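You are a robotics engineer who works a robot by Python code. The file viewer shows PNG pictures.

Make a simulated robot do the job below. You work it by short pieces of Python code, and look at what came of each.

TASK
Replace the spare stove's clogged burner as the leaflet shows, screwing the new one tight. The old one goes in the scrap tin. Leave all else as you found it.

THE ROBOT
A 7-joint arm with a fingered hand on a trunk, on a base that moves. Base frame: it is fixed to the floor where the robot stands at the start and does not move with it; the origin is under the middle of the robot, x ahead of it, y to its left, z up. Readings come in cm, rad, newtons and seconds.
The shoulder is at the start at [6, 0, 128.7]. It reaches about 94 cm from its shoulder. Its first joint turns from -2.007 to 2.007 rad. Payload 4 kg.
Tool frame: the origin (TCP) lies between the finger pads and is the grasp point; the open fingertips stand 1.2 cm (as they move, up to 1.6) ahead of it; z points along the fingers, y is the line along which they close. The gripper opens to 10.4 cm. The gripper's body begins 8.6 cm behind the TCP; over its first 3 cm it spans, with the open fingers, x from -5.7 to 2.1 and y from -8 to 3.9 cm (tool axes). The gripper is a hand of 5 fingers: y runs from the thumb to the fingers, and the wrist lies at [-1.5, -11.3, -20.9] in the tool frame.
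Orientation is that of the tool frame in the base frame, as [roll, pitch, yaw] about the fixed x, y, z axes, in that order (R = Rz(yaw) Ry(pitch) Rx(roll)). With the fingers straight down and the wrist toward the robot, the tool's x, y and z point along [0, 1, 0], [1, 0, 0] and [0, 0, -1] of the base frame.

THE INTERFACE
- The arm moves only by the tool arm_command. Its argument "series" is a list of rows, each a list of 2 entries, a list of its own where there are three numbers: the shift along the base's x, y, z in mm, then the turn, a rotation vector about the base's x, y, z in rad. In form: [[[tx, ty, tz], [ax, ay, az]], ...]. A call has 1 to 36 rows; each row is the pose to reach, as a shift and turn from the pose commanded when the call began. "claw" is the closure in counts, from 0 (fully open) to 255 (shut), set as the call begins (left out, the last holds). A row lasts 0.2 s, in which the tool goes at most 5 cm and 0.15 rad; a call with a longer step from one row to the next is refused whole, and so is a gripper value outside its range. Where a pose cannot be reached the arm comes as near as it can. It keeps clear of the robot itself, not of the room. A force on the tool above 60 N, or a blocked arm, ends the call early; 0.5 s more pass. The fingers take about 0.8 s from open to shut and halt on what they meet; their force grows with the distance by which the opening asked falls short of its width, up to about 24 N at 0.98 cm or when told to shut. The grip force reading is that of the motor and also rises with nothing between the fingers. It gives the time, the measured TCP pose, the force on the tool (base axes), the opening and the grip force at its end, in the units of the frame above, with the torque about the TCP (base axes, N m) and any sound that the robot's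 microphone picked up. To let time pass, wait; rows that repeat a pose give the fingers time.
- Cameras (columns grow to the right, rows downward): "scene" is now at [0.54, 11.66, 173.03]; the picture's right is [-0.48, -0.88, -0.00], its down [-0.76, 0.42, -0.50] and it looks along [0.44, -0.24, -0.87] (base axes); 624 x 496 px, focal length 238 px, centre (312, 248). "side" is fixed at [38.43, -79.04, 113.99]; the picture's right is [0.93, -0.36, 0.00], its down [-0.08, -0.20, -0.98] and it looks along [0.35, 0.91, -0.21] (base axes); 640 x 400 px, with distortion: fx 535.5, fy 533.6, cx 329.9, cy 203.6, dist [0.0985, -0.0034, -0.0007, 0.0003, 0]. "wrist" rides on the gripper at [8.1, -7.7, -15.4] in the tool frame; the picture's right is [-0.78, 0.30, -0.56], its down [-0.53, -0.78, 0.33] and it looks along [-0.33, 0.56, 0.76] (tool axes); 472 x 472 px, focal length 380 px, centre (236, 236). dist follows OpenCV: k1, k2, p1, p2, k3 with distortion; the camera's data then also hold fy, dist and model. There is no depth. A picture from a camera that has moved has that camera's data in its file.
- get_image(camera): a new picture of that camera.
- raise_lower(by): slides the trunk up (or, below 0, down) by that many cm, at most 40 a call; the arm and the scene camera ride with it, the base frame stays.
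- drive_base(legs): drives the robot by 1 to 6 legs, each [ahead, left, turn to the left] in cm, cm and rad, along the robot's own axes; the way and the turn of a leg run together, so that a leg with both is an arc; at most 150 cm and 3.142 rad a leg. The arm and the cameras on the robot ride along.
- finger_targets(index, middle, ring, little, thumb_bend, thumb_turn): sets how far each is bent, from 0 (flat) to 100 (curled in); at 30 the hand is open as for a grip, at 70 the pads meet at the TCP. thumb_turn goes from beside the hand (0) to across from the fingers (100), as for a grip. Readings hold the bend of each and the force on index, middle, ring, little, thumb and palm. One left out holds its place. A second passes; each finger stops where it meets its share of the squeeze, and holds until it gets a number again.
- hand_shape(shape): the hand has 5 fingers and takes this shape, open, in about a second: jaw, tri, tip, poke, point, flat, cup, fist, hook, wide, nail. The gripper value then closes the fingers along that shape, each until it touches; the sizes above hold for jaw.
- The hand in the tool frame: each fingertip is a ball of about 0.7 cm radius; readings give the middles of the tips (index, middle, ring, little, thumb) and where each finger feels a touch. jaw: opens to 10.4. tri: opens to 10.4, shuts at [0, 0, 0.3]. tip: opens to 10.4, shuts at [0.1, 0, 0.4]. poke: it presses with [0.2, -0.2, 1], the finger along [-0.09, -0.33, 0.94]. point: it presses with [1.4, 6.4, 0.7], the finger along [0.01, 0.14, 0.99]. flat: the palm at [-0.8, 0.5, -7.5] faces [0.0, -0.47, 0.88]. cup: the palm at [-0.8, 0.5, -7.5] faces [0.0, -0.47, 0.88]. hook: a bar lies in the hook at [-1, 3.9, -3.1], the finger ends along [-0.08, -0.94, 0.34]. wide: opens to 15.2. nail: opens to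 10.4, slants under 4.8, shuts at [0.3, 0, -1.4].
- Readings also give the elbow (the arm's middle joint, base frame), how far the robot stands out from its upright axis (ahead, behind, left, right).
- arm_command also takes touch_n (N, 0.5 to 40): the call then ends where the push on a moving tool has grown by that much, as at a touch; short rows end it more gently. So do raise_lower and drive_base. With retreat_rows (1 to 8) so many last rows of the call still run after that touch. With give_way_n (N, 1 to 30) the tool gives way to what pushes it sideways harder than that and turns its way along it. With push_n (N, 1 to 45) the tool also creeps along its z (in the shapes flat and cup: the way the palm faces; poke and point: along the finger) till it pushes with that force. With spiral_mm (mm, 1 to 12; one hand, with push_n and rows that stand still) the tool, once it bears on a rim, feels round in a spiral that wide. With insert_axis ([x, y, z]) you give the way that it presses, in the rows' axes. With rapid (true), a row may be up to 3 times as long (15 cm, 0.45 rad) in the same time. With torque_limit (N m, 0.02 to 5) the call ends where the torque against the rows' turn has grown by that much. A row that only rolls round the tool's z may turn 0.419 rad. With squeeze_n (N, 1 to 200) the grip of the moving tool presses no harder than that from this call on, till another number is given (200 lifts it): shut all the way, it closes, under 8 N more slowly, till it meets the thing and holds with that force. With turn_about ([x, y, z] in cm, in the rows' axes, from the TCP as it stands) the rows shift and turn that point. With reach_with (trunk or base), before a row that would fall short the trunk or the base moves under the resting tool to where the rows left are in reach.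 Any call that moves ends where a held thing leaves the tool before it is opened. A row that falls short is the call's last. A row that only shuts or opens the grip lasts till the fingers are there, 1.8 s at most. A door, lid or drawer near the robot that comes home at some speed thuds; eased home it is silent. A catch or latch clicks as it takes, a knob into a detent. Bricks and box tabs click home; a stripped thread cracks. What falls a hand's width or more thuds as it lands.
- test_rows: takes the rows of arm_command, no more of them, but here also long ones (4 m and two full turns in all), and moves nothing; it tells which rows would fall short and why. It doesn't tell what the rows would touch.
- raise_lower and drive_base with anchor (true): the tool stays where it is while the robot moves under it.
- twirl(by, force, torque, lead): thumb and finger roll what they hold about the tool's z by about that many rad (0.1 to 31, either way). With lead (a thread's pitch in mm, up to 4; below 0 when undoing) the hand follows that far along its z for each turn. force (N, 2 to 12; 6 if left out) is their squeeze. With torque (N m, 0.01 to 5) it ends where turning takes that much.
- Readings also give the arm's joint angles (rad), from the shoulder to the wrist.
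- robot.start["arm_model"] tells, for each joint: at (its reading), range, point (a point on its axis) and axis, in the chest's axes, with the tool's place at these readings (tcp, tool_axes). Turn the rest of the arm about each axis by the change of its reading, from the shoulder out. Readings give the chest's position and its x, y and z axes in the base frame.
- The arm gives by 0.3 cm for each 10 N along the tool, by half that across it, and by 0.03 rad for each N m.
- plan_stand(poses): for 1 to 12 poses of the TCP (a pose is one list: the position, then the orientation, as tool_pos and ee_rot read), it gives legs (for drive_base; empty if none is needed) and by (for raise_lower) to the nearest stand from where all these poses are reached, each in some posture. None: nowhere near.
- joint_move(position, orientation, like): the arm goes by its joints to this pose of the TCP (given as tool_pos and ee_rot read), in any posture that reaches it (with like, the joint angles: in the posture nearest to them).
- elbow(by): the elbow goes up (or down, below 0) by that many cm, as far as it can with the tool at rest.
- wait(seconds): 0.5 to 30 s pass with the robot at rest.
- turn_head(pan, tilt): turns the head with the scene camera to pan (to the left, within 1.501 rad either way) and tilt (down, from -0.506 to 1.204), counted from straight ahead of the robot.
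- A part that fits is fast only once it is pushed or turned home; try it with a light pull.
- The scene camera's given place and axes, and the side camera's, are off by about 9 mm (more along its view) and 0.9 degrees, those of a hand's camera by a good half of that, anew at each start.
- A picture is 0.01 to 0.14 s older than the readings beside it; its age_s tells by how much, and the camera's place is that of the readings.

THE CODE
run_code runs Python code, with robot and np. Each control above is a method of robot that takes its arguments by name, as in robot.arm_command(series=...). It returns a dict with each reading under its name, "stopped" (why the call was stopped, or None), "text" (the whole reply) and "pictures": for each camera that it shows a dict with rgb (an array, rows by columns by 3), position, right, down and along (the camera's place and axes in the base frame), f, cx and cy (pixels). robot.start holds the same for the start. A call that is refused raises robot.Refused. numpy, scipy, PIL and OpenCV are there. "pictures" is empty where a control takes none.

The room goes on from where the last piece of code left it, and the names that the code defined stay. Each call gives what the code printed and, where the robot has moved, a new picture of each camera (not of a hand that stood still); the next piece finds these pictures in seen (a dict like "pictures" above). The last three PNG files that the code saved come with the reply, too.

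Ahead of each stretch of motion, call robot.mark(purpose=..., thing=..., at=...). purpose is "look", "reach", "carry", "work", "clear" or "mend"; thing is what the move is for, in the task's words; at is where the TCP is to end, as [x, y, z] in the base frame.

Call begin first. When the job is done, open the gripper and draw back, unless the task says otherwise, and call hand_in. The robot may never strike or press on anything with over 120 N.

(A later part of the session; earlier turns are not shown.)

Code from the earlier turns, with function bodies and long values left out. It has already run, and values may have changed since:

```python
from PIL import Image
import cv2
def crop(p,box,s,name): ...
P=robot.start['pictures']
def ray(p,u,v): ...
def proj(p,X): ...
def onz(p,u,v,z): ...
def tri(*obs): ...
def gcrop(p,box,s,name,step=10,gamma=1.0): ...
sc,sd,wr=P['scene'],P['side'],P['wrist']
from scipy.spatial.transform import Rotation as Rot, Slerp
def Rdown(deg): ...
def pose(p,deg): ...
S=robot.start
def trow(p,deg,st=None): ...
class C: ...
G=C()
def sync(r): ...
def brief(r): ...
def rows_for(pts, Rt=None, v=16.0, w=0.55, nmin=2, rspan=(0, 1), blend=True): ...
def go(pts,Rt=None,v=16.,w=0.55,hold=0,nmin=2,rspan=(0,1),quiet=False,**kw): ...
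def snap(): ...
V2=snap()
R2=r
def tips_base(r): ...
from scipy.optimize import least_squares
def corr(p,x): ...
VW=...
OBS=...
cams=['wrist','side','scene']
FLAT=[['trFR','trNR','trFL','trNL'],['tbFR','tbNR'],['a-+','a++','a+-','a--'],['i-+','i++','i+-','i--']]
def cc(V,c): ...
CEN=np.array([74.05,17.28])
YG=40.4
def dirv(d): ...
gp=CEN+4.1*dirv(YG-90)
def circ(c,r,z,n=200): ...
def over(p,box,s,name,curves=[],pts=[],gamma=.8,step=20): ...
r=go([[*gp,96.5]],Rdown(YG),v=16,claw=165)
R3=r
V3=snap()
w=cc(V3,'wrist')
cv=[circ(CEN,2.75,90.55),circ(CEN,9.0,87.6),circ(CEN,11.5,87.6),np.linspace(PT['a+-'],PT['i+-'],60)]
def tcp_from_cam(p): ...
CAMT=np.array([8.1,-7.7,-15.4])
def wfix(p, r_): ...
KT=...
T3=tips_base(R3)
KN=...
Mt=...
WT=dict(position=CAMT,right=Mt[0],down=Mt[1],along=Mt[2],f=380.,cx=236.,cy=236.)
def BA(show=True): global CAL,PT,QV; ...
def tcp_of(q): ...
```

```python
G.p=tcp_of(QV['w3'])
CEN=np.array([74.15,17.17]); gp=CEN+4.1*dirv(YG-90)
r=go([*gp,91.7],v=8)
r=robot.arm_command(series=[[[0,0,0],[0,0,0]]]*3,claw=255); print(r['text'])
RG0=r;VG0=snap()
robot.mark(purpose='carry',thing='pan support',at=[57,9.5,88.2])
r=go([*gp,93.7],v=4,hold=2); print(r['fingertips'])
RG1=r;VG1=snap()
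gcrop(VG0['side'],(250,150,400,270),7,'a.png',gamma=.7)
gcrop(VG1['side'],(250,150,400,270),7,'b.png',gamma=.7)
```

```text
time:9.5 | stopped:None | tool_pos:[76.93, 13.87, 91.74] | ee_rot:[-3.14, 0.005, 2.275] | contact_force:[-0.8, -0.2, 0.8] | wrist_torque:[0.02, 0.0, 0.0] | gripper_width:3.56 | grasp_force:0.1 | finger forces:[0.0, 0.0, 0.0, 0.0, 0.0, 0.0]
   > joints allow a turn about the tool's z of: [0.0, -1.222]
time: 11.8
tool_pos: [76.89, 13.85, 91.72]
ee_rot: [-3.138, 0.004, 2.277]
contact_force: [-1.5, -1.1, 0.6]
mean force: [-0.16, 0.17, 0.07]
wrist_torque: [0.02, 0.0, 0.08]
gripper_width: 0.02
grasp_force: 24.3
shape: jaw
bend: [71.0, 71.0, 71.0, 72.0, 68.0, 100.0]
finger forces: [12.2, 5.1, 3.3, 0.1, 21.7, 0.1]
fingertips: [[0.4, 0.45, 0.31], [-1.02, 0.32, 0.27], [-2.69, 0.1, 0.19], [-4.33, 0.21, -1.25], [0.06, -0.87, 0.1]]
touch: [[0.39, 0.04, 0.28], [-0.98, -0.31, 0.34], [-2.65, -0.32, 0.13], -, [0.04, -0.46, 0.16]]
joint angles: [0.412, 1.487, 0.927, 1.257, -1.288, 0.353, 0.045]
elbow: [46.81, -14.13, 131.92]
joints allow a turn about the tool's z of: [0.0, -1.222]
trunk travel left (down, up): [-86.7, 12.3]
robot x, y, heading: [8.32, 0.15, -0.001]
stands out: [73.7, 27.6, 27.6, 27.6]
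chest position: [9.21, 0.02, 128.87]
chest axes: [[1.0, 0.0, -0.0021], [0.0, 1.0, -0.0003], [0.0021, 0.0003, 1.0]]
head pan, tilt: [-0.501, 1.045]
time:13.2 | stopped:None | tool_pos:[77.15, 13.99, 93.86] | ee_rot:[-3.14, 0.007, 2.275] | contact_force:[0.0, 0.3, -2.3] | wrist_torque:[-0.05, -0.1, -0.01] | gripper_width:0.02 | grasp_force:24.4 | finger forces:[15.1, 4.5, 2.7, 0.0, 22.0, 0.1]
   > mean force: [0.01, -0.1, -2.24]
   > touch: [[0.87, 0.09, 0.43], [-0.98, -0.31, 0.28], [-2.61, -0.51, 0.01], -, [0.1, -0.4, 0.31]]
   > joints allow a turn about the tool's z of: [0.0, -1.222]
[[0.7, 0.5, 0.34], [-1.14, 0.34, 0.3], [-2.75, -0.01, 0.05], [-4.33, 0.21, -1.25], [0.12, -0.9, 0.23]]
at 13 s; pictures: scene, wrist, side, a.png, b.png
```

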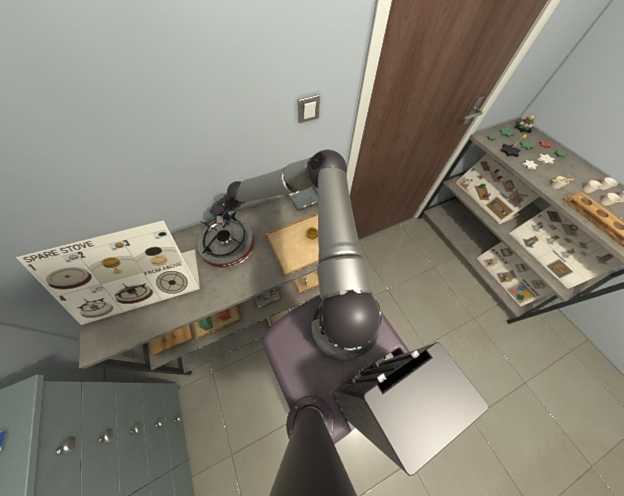

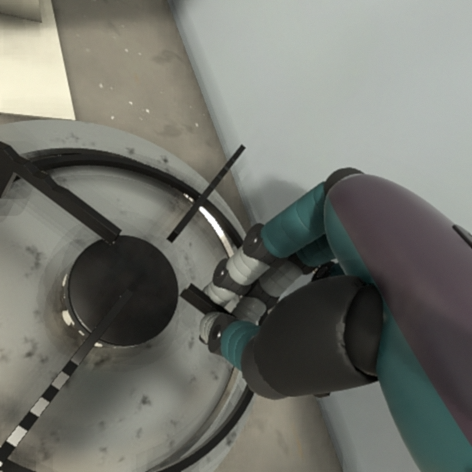

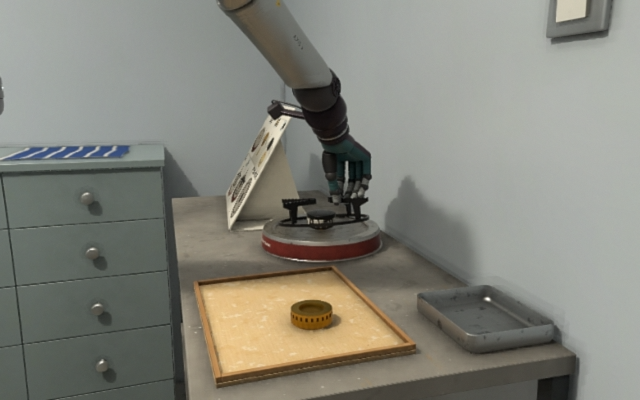

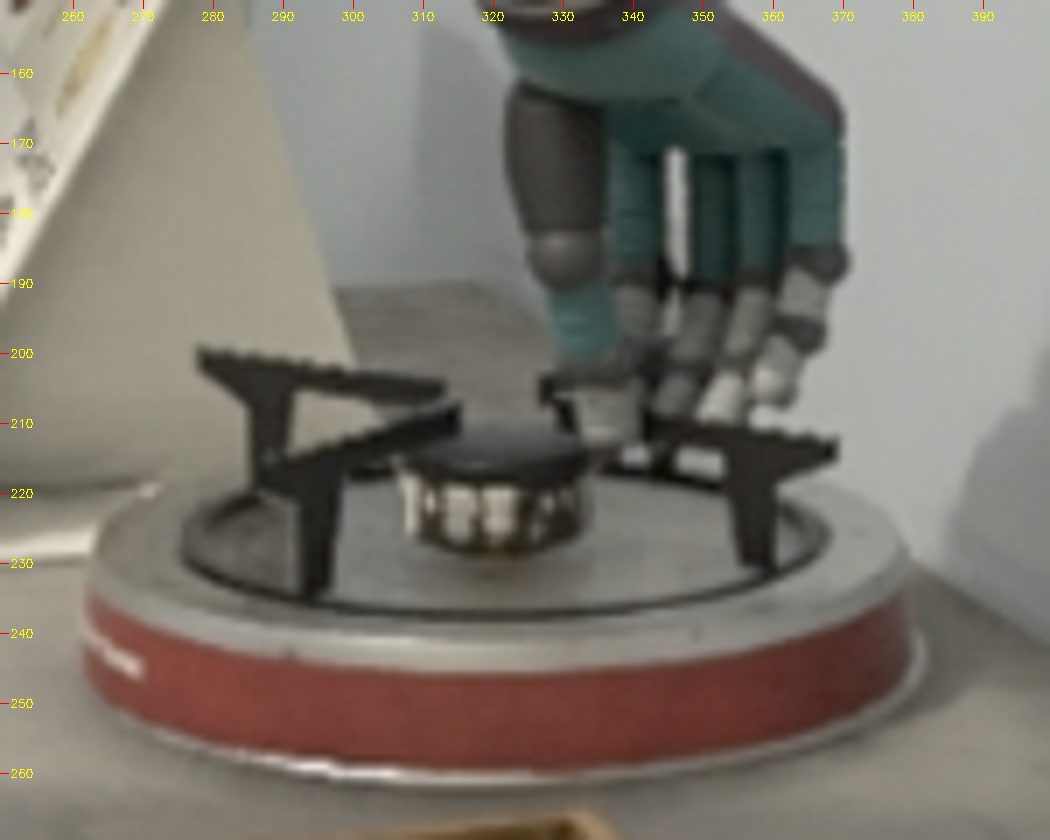

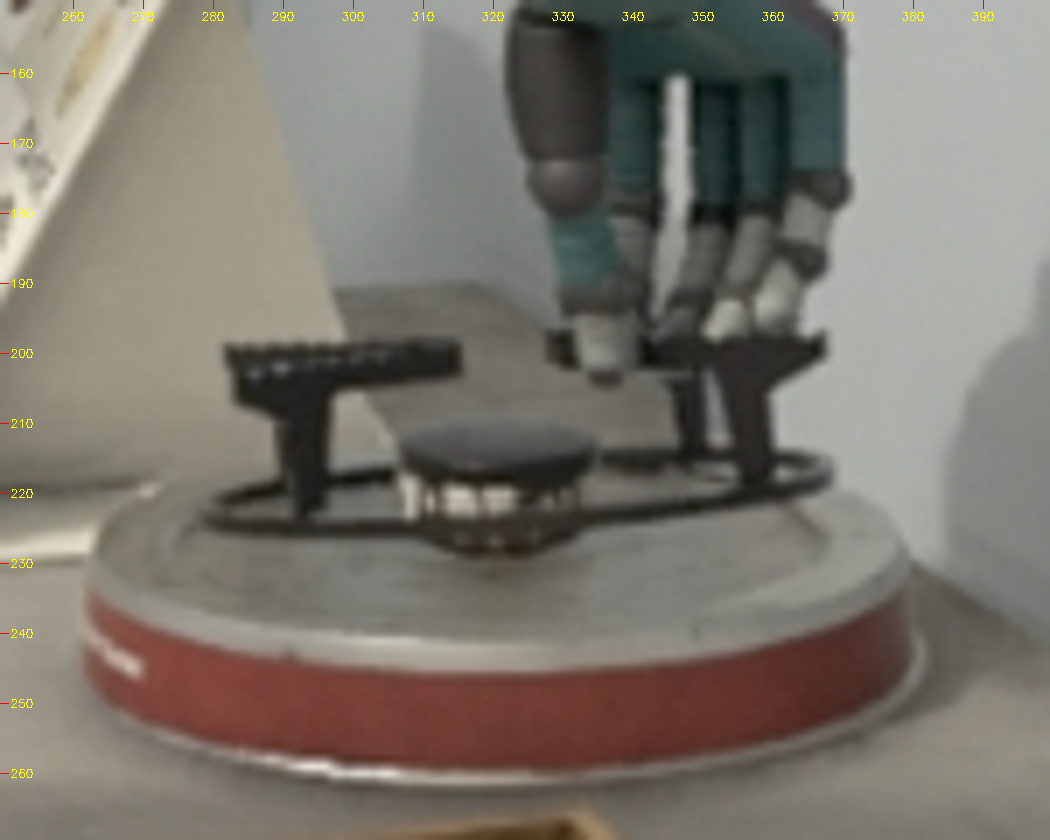

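```python
gcrop(VG1['wrist'],(0,110,300,472),3.3,'a.png',step=20,gamma=.55)
gcrop(VG0['wrist'],(0,110,300,472),3.3,'b.png',step=20,gamma=.55)
gcrop(VG1['scene'],(190,200,265,275),13,'c.png',step=10,gamma=.7)
```

```text
at 13 s; pictures: a.png, b.png, c.png
```

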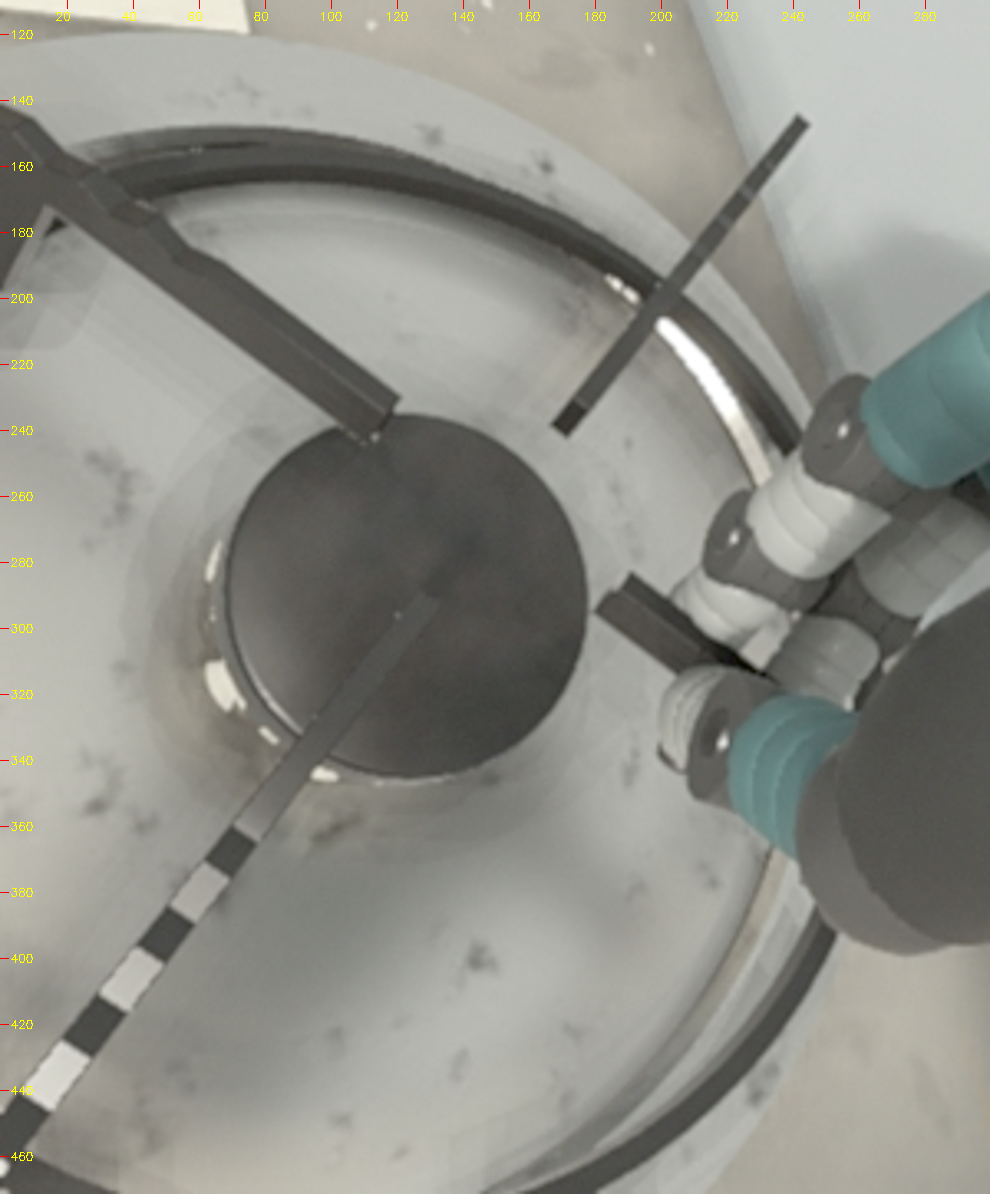

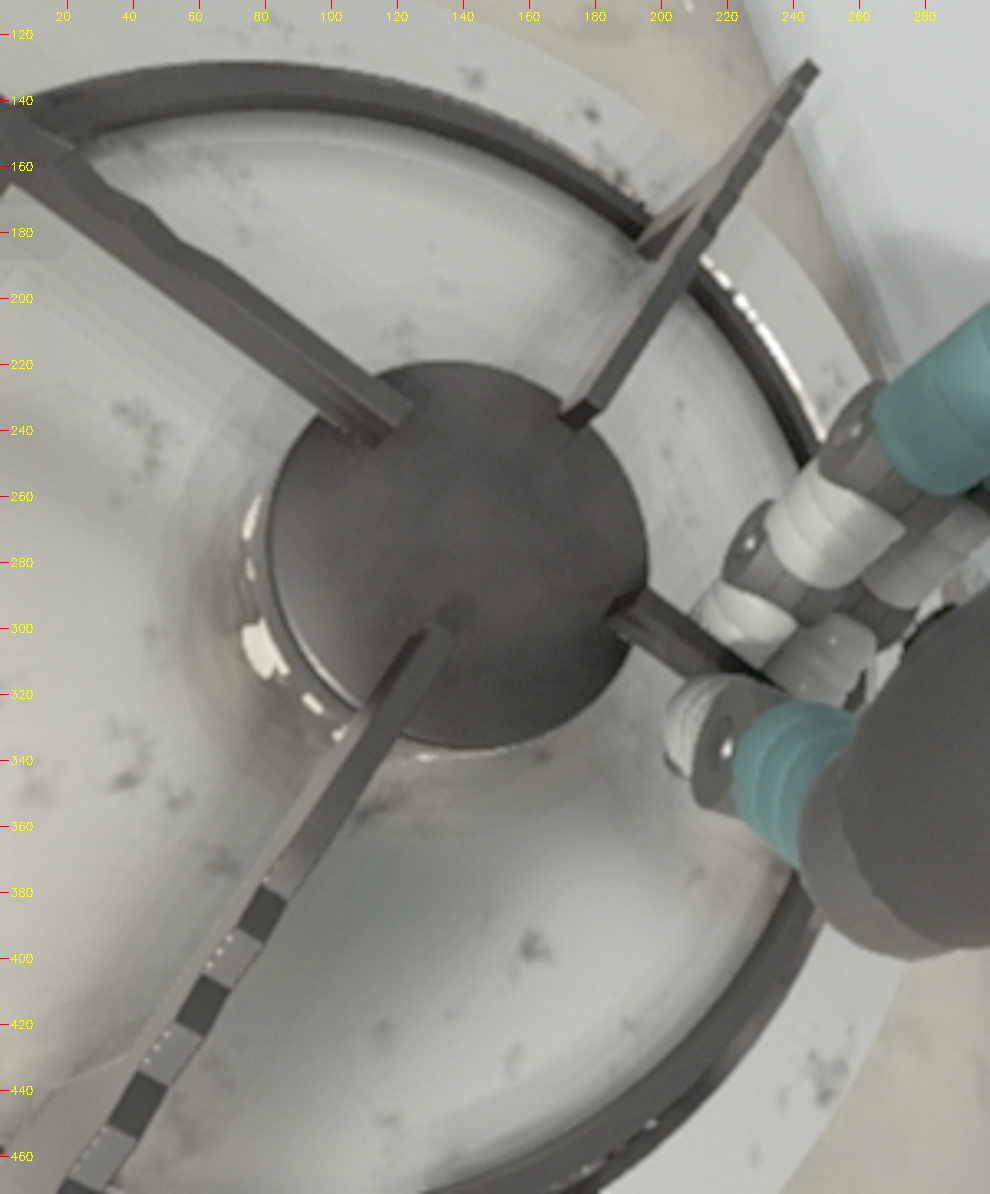

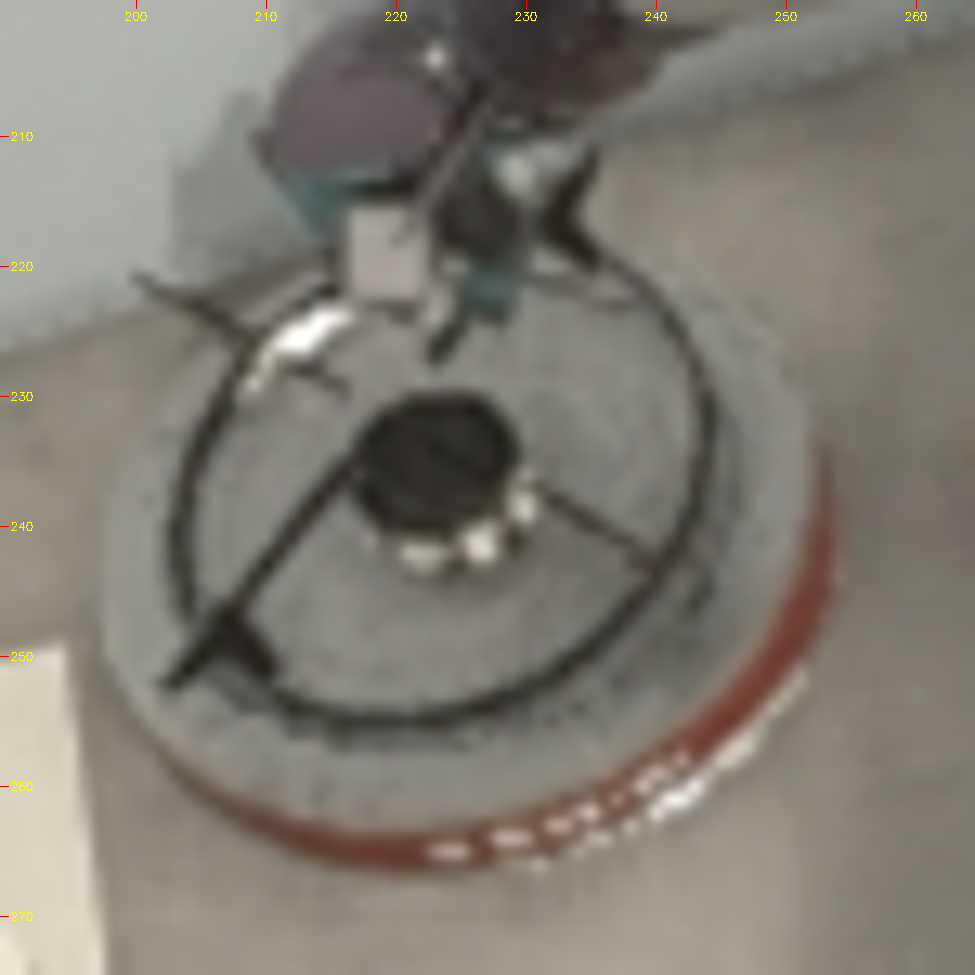

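```python
GM={}
for k,a in (('++',0),('-+',90),('--',180),('+-',270)):
    GM['a'+k]=np.r_[11.03*dirv(a),0.0]; GM['i'+k]=np.r_[2.02*dirv(a),-0.04]
def gfit(V,r_,obs,x0=None):
    Q={'wrist':corr(wfix(V['wrist'],r_),CAL['wrist']),'side':cc(V,'side'),'scene':cc(V,'scene')}
    def res(x):
        R=Rot.from_rotvec(x[3:6])*Rot.from_euler('z',YG,degrees=True);o=[]
        for c,k,uv in obs: o+=list((proj(Q[c],x[:3]+R.apply(GM[k]))[0]-uv)/(1.5 if c=='wrist' else .7))
        return np.array(o)
    s=least_squares(res,np.r_[CEN,92,0,0,0] if x0 is None else x0)
    R=Rot.from_rotvec(s.x[3:6])*Rot.from_euler('z',YG,degrees=True)
    print('centre top',s.x[:3].round(2),'ypr',R.as_euler('ZYX',degrees=True).round(1),'rms',np.sqrt(np.mean(s.fun**2)).round(2))
    return s.x[:3],R,Q
c,R,Q=gfit(VG1,RG1,[('wrist','a++',(243.4,145.9)),('wrist','i++',(174.7,231.9)),('wrist','i+-',(188.6,285.3)),('wrist','i-+',(119.5,231.6)),('wrist','i--',(129.2,290.1)),('scene','a++',(199.9,220.7)),('scene','a-+',(202,252.4)),('scene','a+-',(235.3,211)),('side','a+-',(367.4,197.1)),('side','a--',(281.8,198.8))])
ring=c+R.apply(circ((0,0),9.0,-4.4))
print(ring[np.argmin(ring[:,2])].round(2),ring[np.argmax(ring[:,2])].round(2))
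over(Q['side'],(250,170,400,270),8,'a.png',[ring],step=10)
over(Q['wrist'],(0,110,300,472),3.3,'b.png',[ring])
over(QV['w2'],(0,55,260,315),4.5,'c.png',[circ(CEN,9.0,87.6),circ(CEN,8.5,87.6),circ(CEN,9.25,87.85),circ(CEN,11.4,87.85)])
```

```text
centre top [74.49 17.6  93.83] ypr [29.3  5.5 -5.9] rms 0.64
[76.4  25.67 88.21] [72.15  8.36 90.73]
at 13 s; pictures: a.png, b.png, c.png
```

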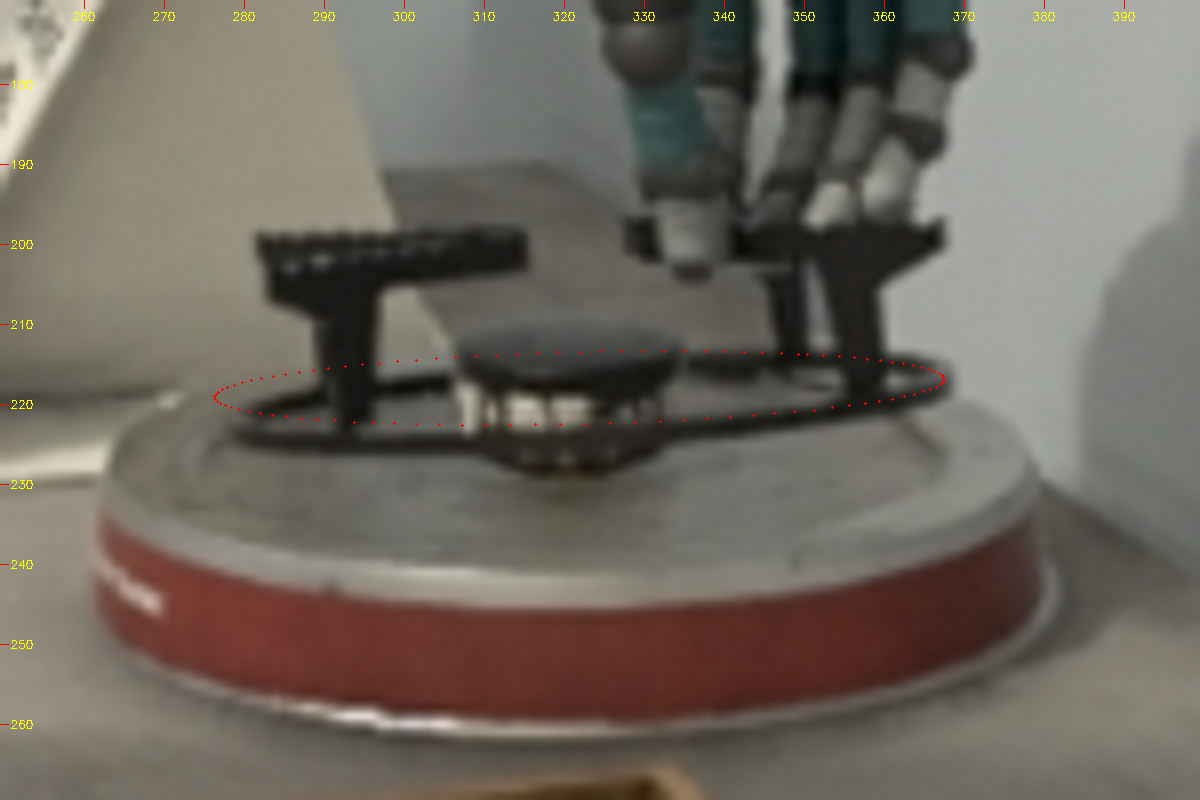

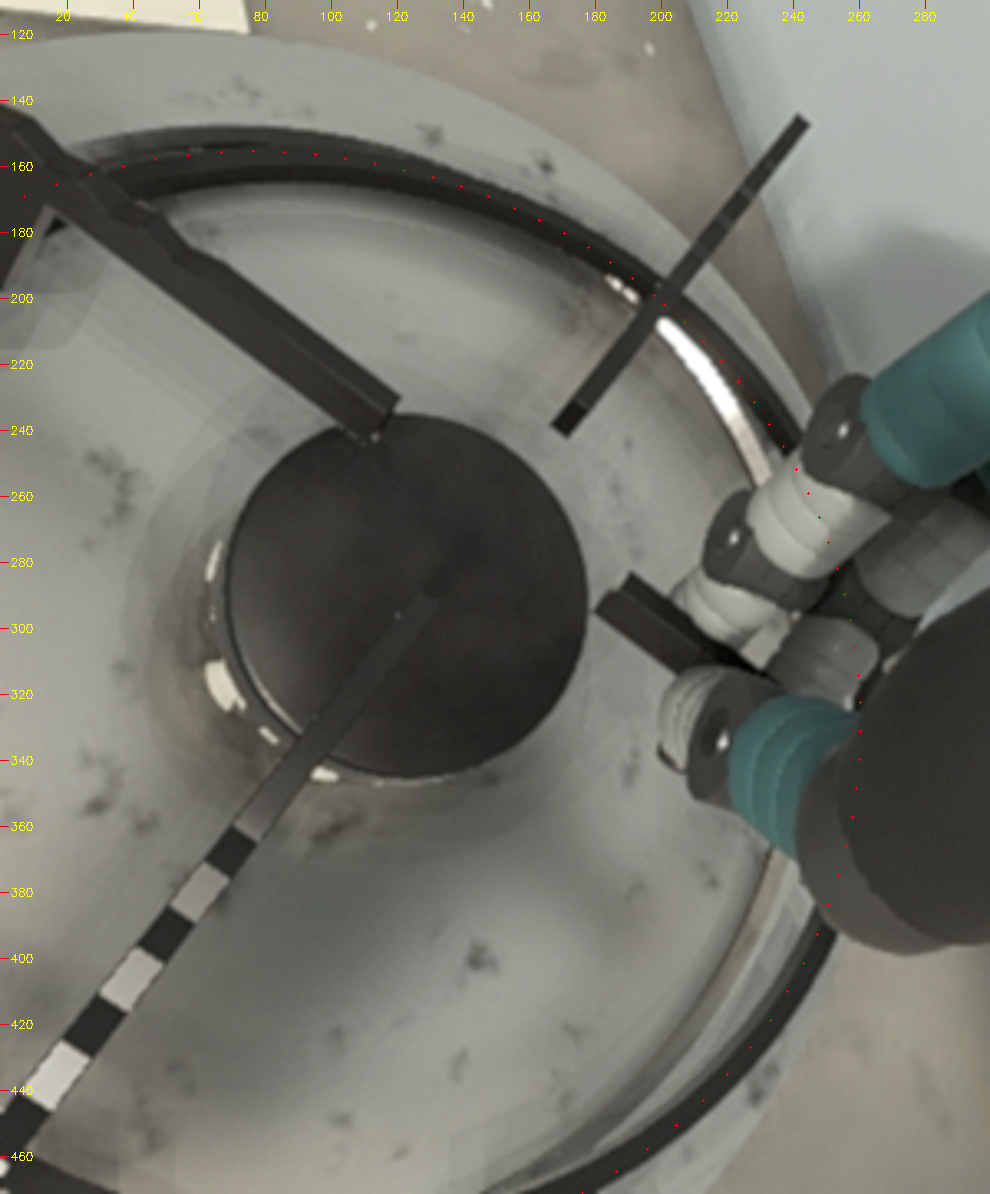

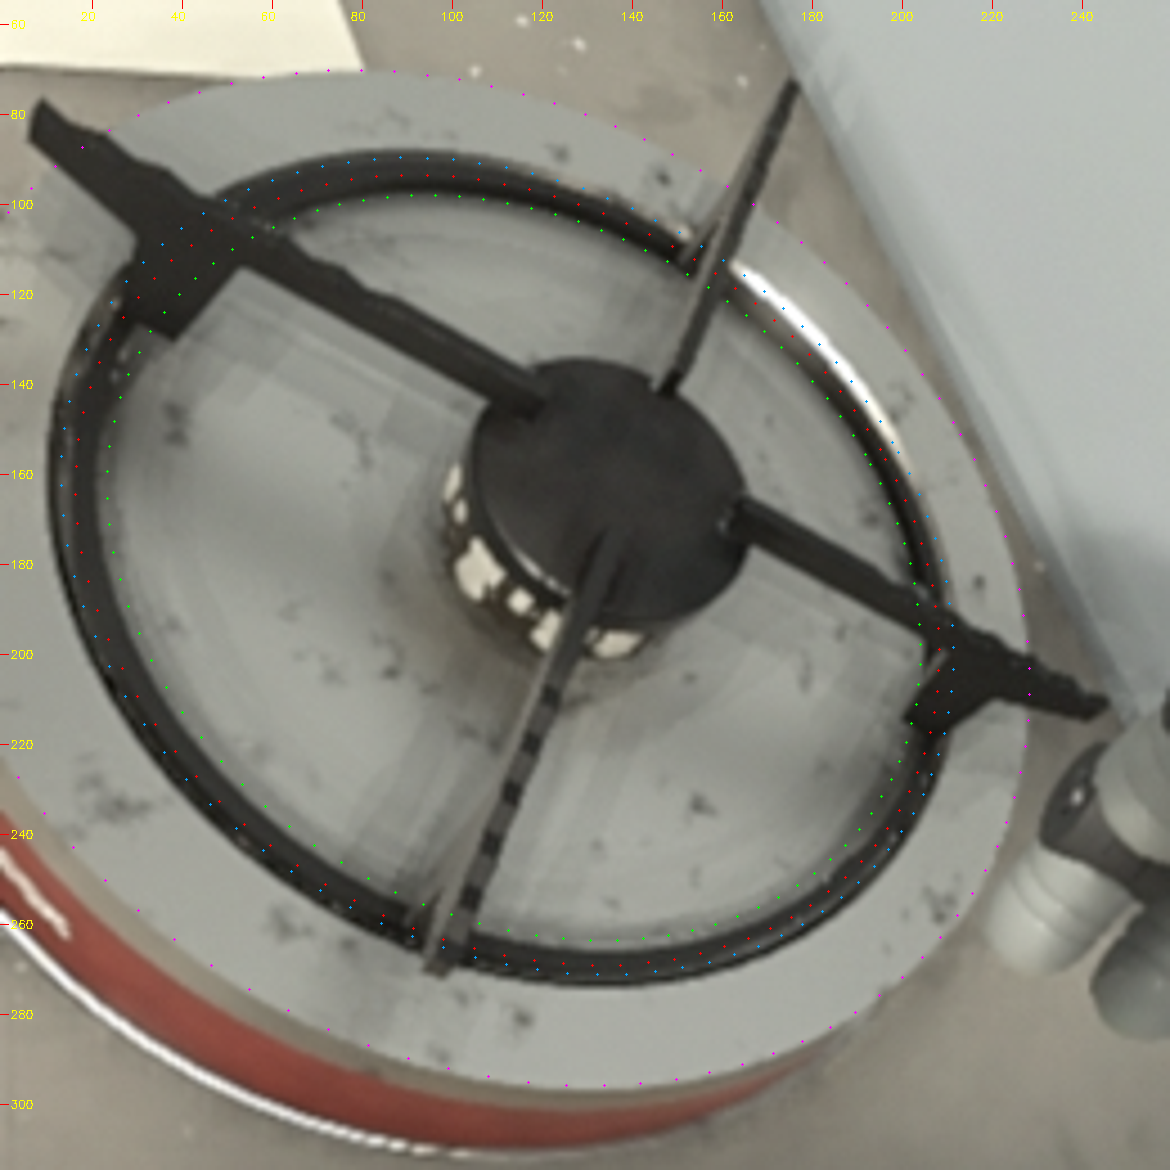

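```python
from scipy.spatial import cKDTree
def gfit(V,r_,obs,ringobs=[],x0=None):
    Q={'wrist':corr(wfix(V['wrist'],r_),CAL['wrist']),'side':cc(V,'side'),'scene':cc(V,'scene')}
    RM=circ((0,0),8.85,-4.45,1500)
    def res(x):
        R=Rot.from_rotvec(x[3:6])*Rot.from_euler('z',YG,degrees=True);o=[]
        Qw=dict(Q);Qw['wrist']=dict(Q['wrist']);Qw['wrist']['position']=Q['wrist']['position']+x[6:9]
        for c,k,uv in obs: o+=list((proj(Qw[c],x[:3]+R.apply(GM[k]))[0]-uv)/(1.5 if c=='wrist' else .7))
        for c,uv in ringobs:
            q=proj(Qw[c],x[:3]+R.apply(RM));o.append(np.min(np.linalg.norm(q-uv,axis=1))/(2 if c=='wrist' else .5))
        o+=list(x[6:9]/.1)
        return np.array(o)
    s=least_squares(res,np.r_[CEN,92,0,0,0,0,0,0] if x0 is None else np.r_[x0,0,0,0],diff_step=None)
    R=Rot.from_rotvec(s.x[3:6])*Rot.from_euler('z',YG,degrees=True)
    print('centre top',s.x[:3].round(2),'ypr',R.as_euler('ZYX',degrees=True).round(1),'rms',np.sqrt(np.mean(s.fun**2)).round(2))
    Q['wrist']['position']=Q['wrist']['position']+s.x[6:9]
    return s.x[:3],R,Q
c,R,Q=gfit(VG1,RG1,[('wrist','a++',(243.4,145.9)),('wrist','i++',(174.7,231.9)),('wrist','i+-',(188.6,285.3)),('wrist','i-+',(119.5,231.6)),('wrist','i--',(129.2,290.1)),('scene','a++',(199.9,220.7)),('scene','a-+',(202,252.4)),('scene','a+-',(235.3,211)),('side','a+-',(367.4,197.1)),('side','a--',(281.8,198.8))],
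 [('side',(279.3,223.6)),('side',(367.7,216.8)),('side',(289.5,225.2)),('side',(339,222.5)),('side',(299.5,217.8)),('side',(339.5,216)),('wrist',(100,159)),('wrist',(226,431)),('wrist',(180,187)),('scene',(219,254.5)),('scene',(243.6,232)),('scene',(203,240))],x0=np.r_[c,0,0,-.15])
ring=c+R.apply(circ((0,0),8.85,-4.45)); print(ring[np.argmin(ring[:,2])].round(2))
Rg=Rot.from_euler('z',YG,degrees=True)*R.inv()
Rcarry=Rg*G.R; off=Rg.apply(c-G.p); print(Rcarry.as_euler('xyz'),off)
REST=np.array([53.0,13.0])
tp=np.r_[REST-off[:2],92.5]
rows,_,_=rows_for([[*gp,99.5],[tp[0]+3,tp[1],99.5],tp],Rcarry,v=10,rspan=(0,.4))
print(len(rows),robot.test_rows(series=rows)['text'])
r=go([*gp,99.0],Rcarry,v=6,w=.3,hold=2)
RG2=r;VG2=snap()
gcrop(VG2['side'],(250,130,400,250),7,'a.png',gamma=.7)
```

```text
centre top [74.59 17.69 93.48] ypr [29.1  4.9 -7.9] rms 1.11
[74.98 25.7  87.67]
[ 3.03075143 -0.11766351  2.47464878] [-2.86567294  3.14008994  0.3546301 ]
23 every row is in reach
fingertips at the last pose, as now bent (base frame): [[55.8, 10.7, 92.3], [57.1, 9.4, 92.2], [58.2, 8.2, 92.3], [59.6, 7.1, 93.3], [55.3, 9.3, 92.3]]
time:15.0 | stopped:None | tool_pos:[76.91, 14.04, 99.01] | ee_rot:[3.032, -0.119, 2.479] | contact_force:[0.5, 0.0, -1.7] | wrist_torque:[-0.06, -0.09, 0.0] | gripper_width:0.02 | grasp_force:23.6 | finger forces:[13.7, 4.8, 2.8, 0.0, 21.7, 0.1]
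   > mean force: [-0.48, 0.26, -2.4]
   > touch: [[0.77, 0.0, 0.5], [-0.9, -0.18, 0.31], [-2.62, -0.56, -0.07], -, [0.16, -0.41, 0.37]]
   > joints allow a turn about the tool's z of: [0.349, -1.047]
at 15 s; pictures: scene, wrist, side, a.png
```

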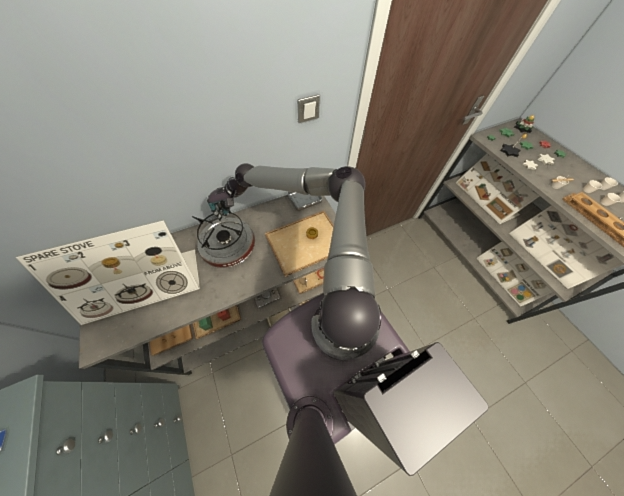

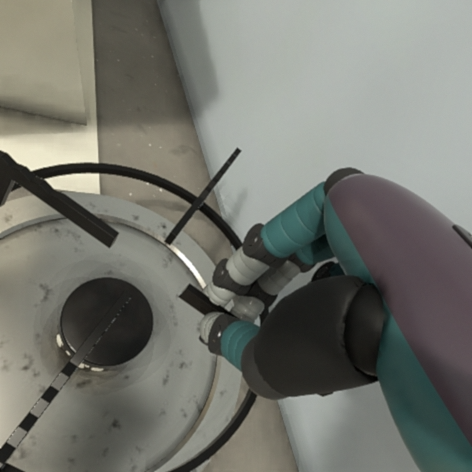

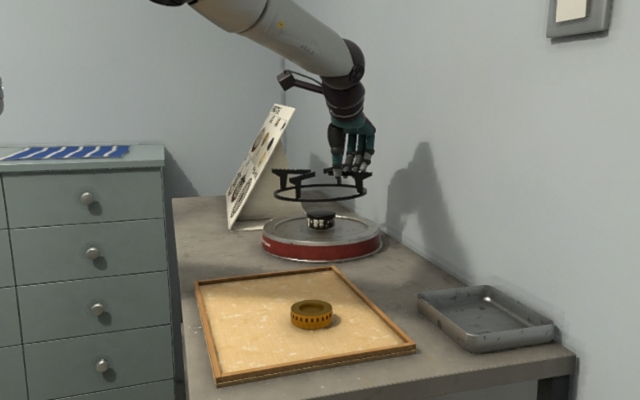

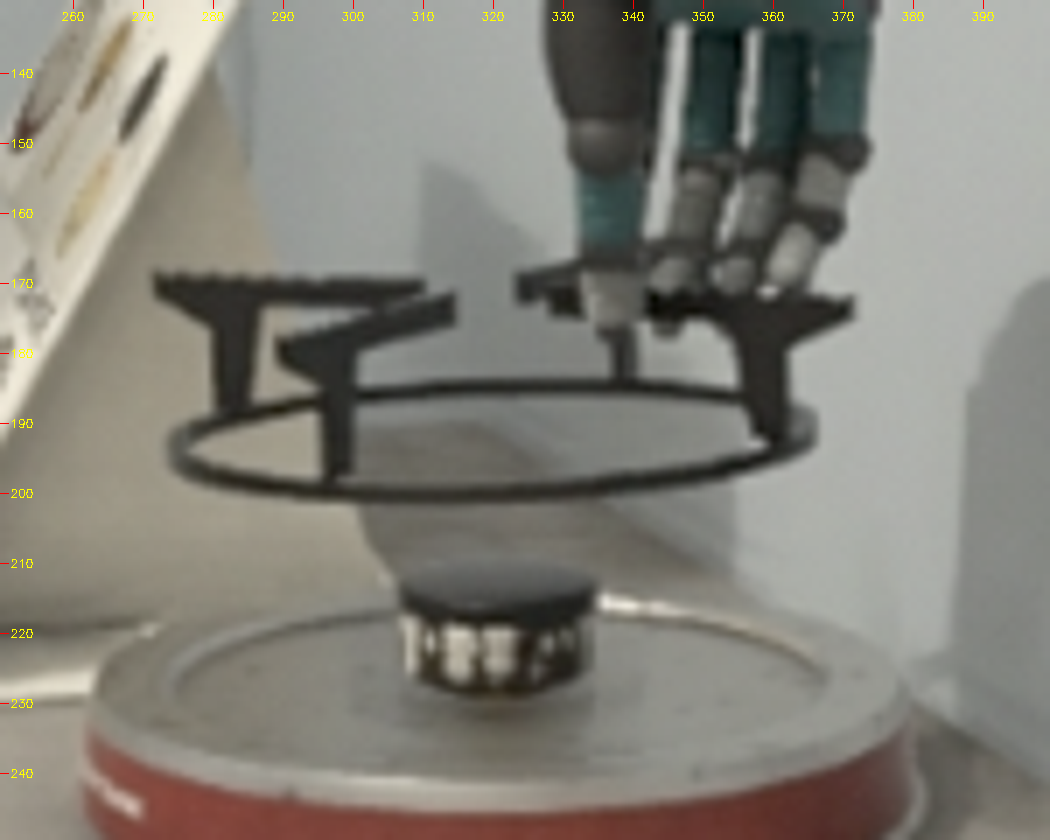

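```python
Rcarry2=Rot.from_rotvec(np.radians(2)*np.r_[dirv(69),0])*Rcarry
tp=np.r_[REST-off[:2],90.3]
r=go([[tp[0]+6,tp[1]+1,98],[tp[0],tp[1],94.5],tp],Rcarry2,v=12,hold=2)
RG3=r;VG3=snap()
gcrop(VG3['side'],(150,180,320,300),7,'a.png',gamma=.7)
gcrop(VG3['scene'],(195,215,295,315),10,'b.png',gamma=.7)
```

```text
time:19.7 | stopped:None | tool_pos:[56.06, 9.72, 90.44] | ee_rot:[3.038, -0.149, 2.473] | contact_force:[0.4, 0.2, -2.6] | wrist_torque:[-0.1, -0.09, 0.0] | gripper_width:0.02 | grasp_force:23.8 | finger forces:[15.5, 2.9, 3.9, 0.1, 22.1, 0.0]
   > mean force: [0.15, -0.16, -2.84]
   > touch: [[0.68, 0.08, 0.45], [-1.0, -0.22, 0.32], [-2.7, -0.49, 0.03], -, [0.03, -0.39, 0.32]]
   > joints allow a turn about the tool's z of: [0.0, 0.0]
at 20 s; pictures: scene, wrist, side, a.png, b.png
```

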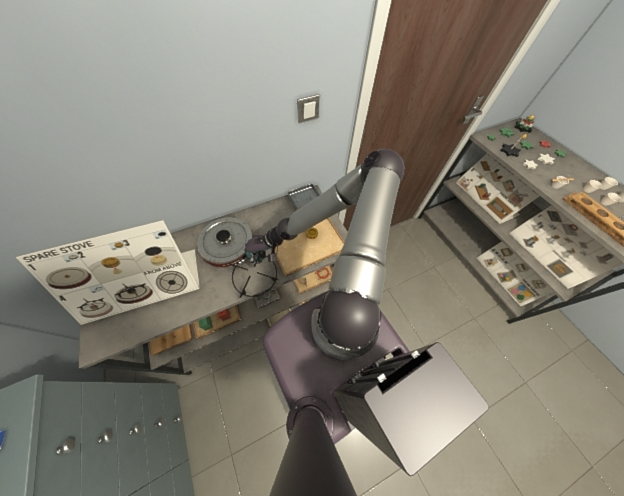

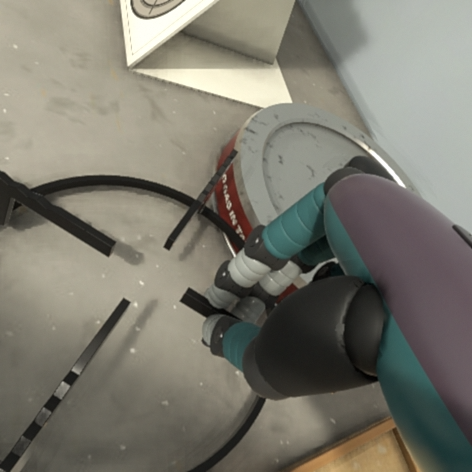

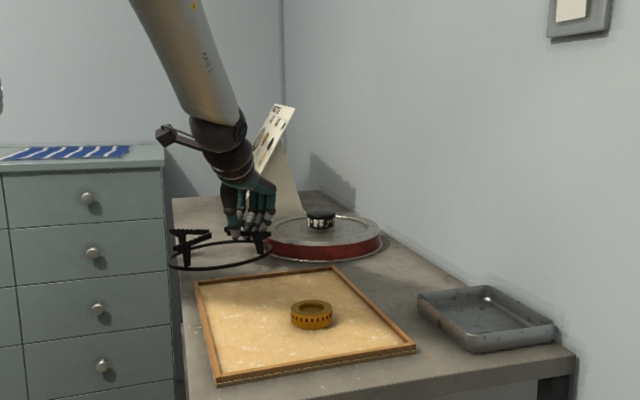

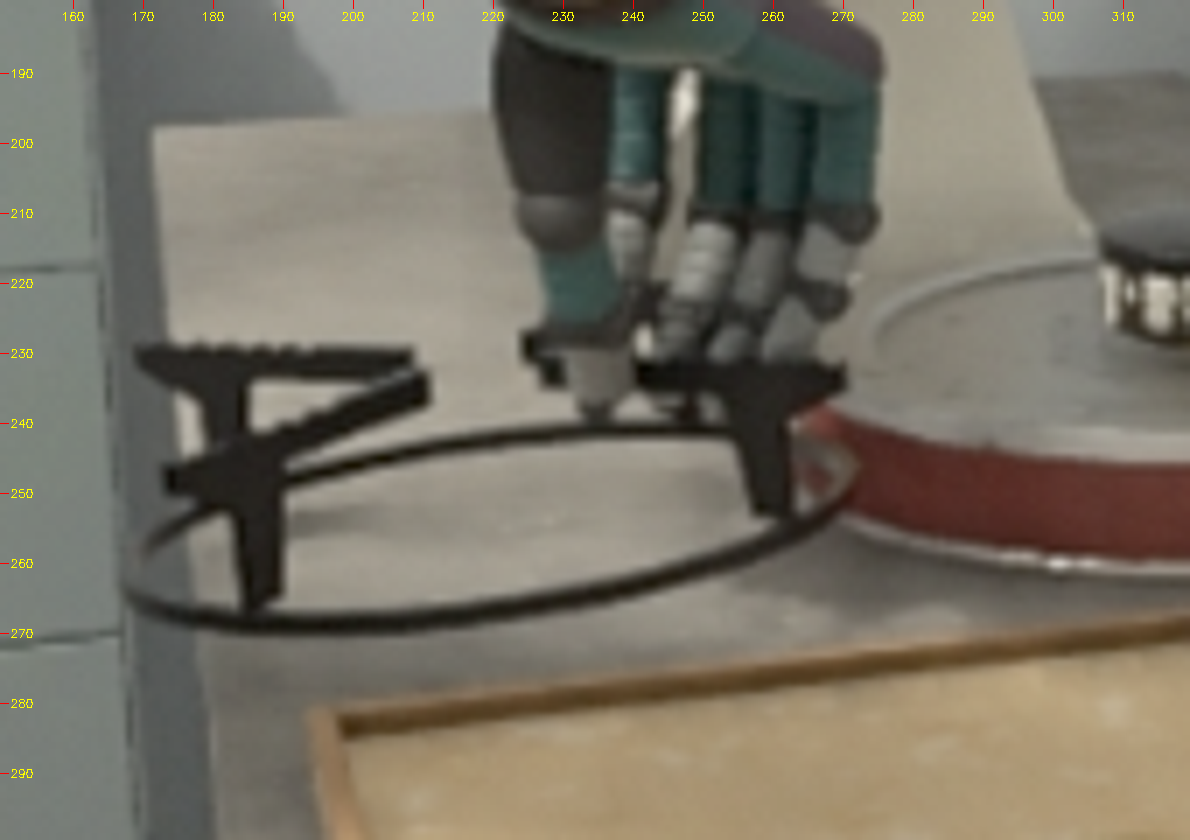

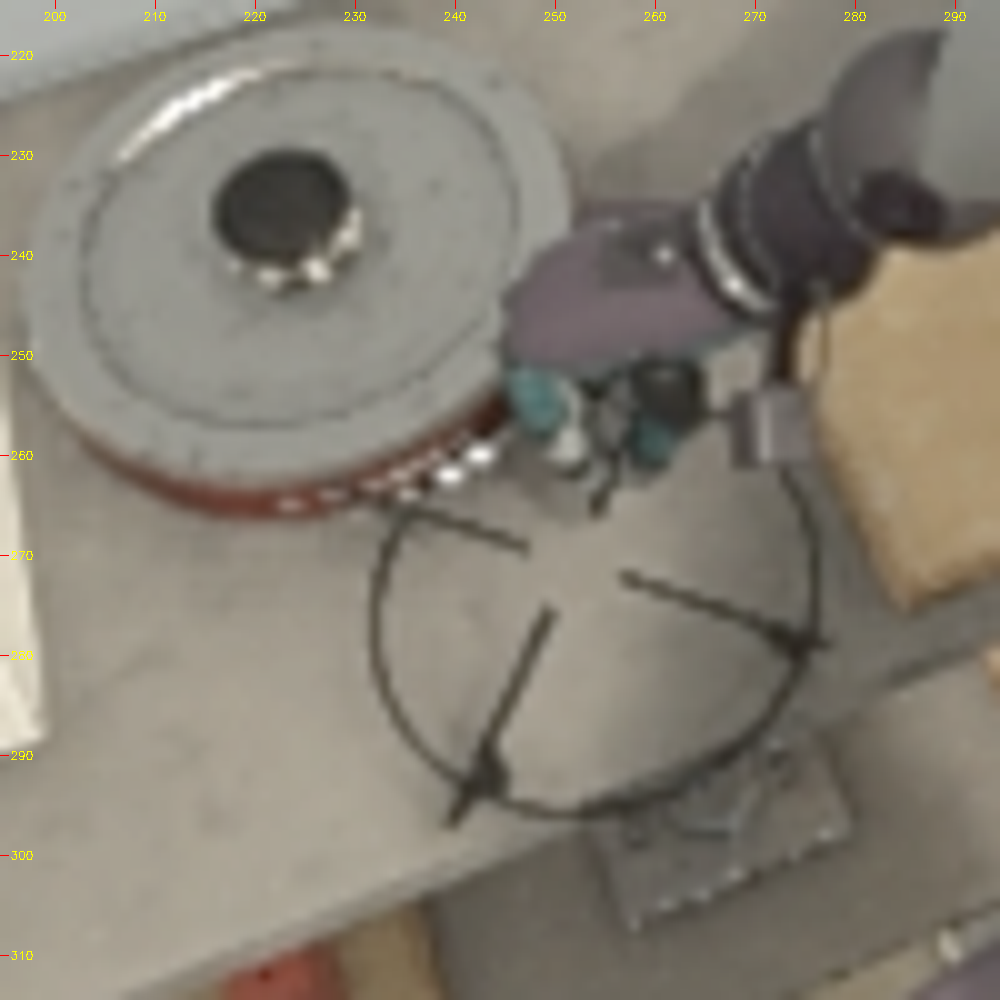

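```python
c,R,Q=gfit(VG3,RG3,[('side','a-+',(168.8,229.1)),('side','a--',(172.9,246.4)),('side','a+-',(270.5,231.8)),('side','i-+',(208.6,229.5)),('side','i--',(210.6,232.4)),('side','i++',(224.2,227.1)),('scene','a-+',(239.4,297.1)),('scene','a--',(277.3,279)),('scene','i++',(247.3,269.3)),('scene','i--',(256.5,272.2)),('scene','i-+',(249.6,275.3)),('scene','i+-',(254.1,266.2)),('wrist','a++',(236,152))],x0=np.r_[53,13,90,0,0,0])
ring=c+R.apply(circ((0,0),9.1,-4.65)); print(ring[np.argmin(ring[:,2])].round(2),ring[np.argmax(ring[:,2])].round(2), 'gap to stove',np.min(np.linalg.norm(ring[:,:2]-CEN,axis=1))-11.8, 'ymin',ring[:,1].min())
over(Q['side'],(150,180,320,300),7,'a.png',[c+R.apply(circ((0,0),8.85,-4.45))],step=10)
```

```text
centre top [53.11 12.66 90.19] ypr [42.4  0.2 -5.1] rms 0.5
[47.64 19.37 84.75] [59.22  5.43 86.36] gap to stove 0.43528460075775754 ymin 3.2709105990445195
at 20 s; pictures: a.png
```

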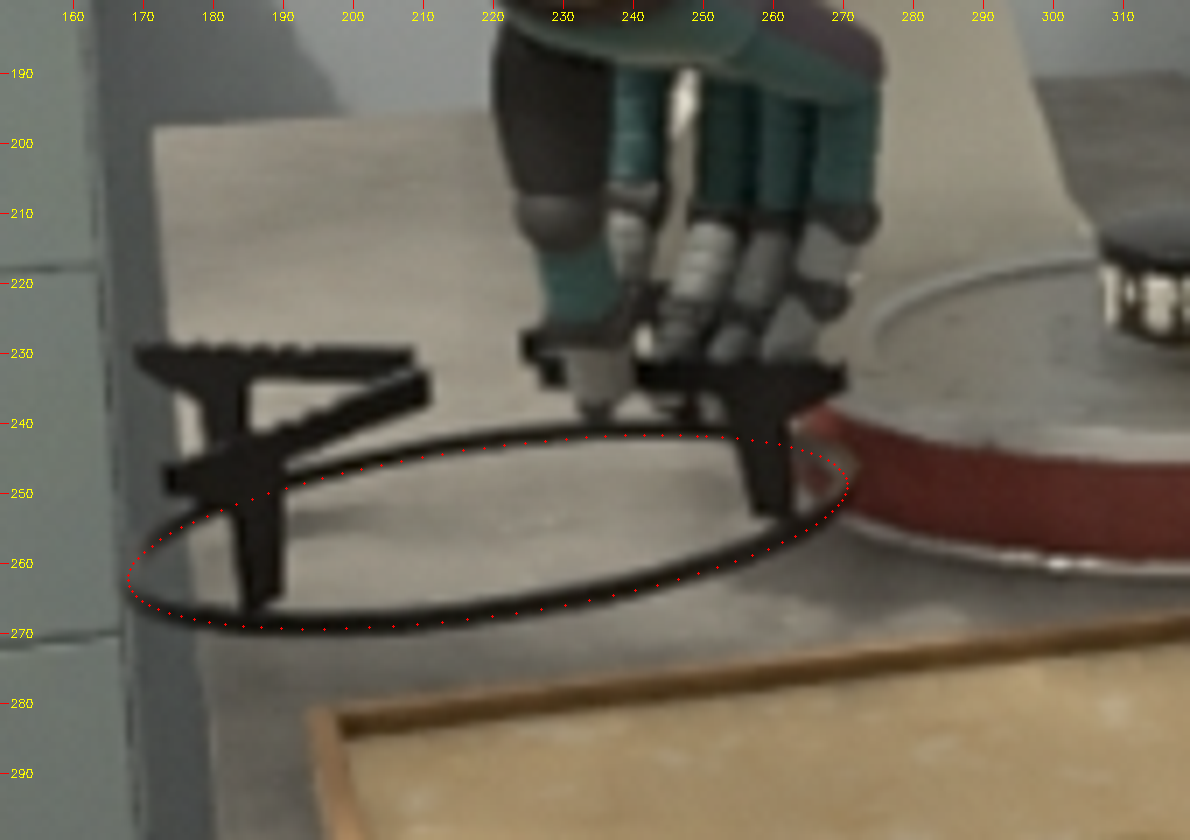

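```python
r=go([G.p[0]-.35,G.p[1],88.15],Rcarry,v=3,touch_n=4.5,hold=2)
RG4=r;VG4=snap()
gcrop(VG4['side'],(150,180,320,300),7,'a.png',gamma=.7)
```

```text
time:21.6 | stopped:None | tool_pos:[55.69, 9.9, 88.49] | ee_rot:[3.033, -0.122, 2.475] | contact_force:[0.1, 0.2, 1.8] | wrist_torque:[0.0, 0.07, -0.02] | gripper_width:0.02 | grasp_force:24.7 | finger forces:[17.1, 2.5, 3.5, 0.0, 22.2, 0.0]
   > mean force: [0.38, 0.23, 1.04]
   > touch: [[0.64, 0.05, 0.4], [-1.01, -0.15, 0.34], [-2.63, -0.33, 0.01], -, [-0.01, -0.43, 0.31]]
   > joints allow a turn about the tool's z of: [6.283, 0.0]
at 22 s; pictures: scene, wrist, side, a.png
```

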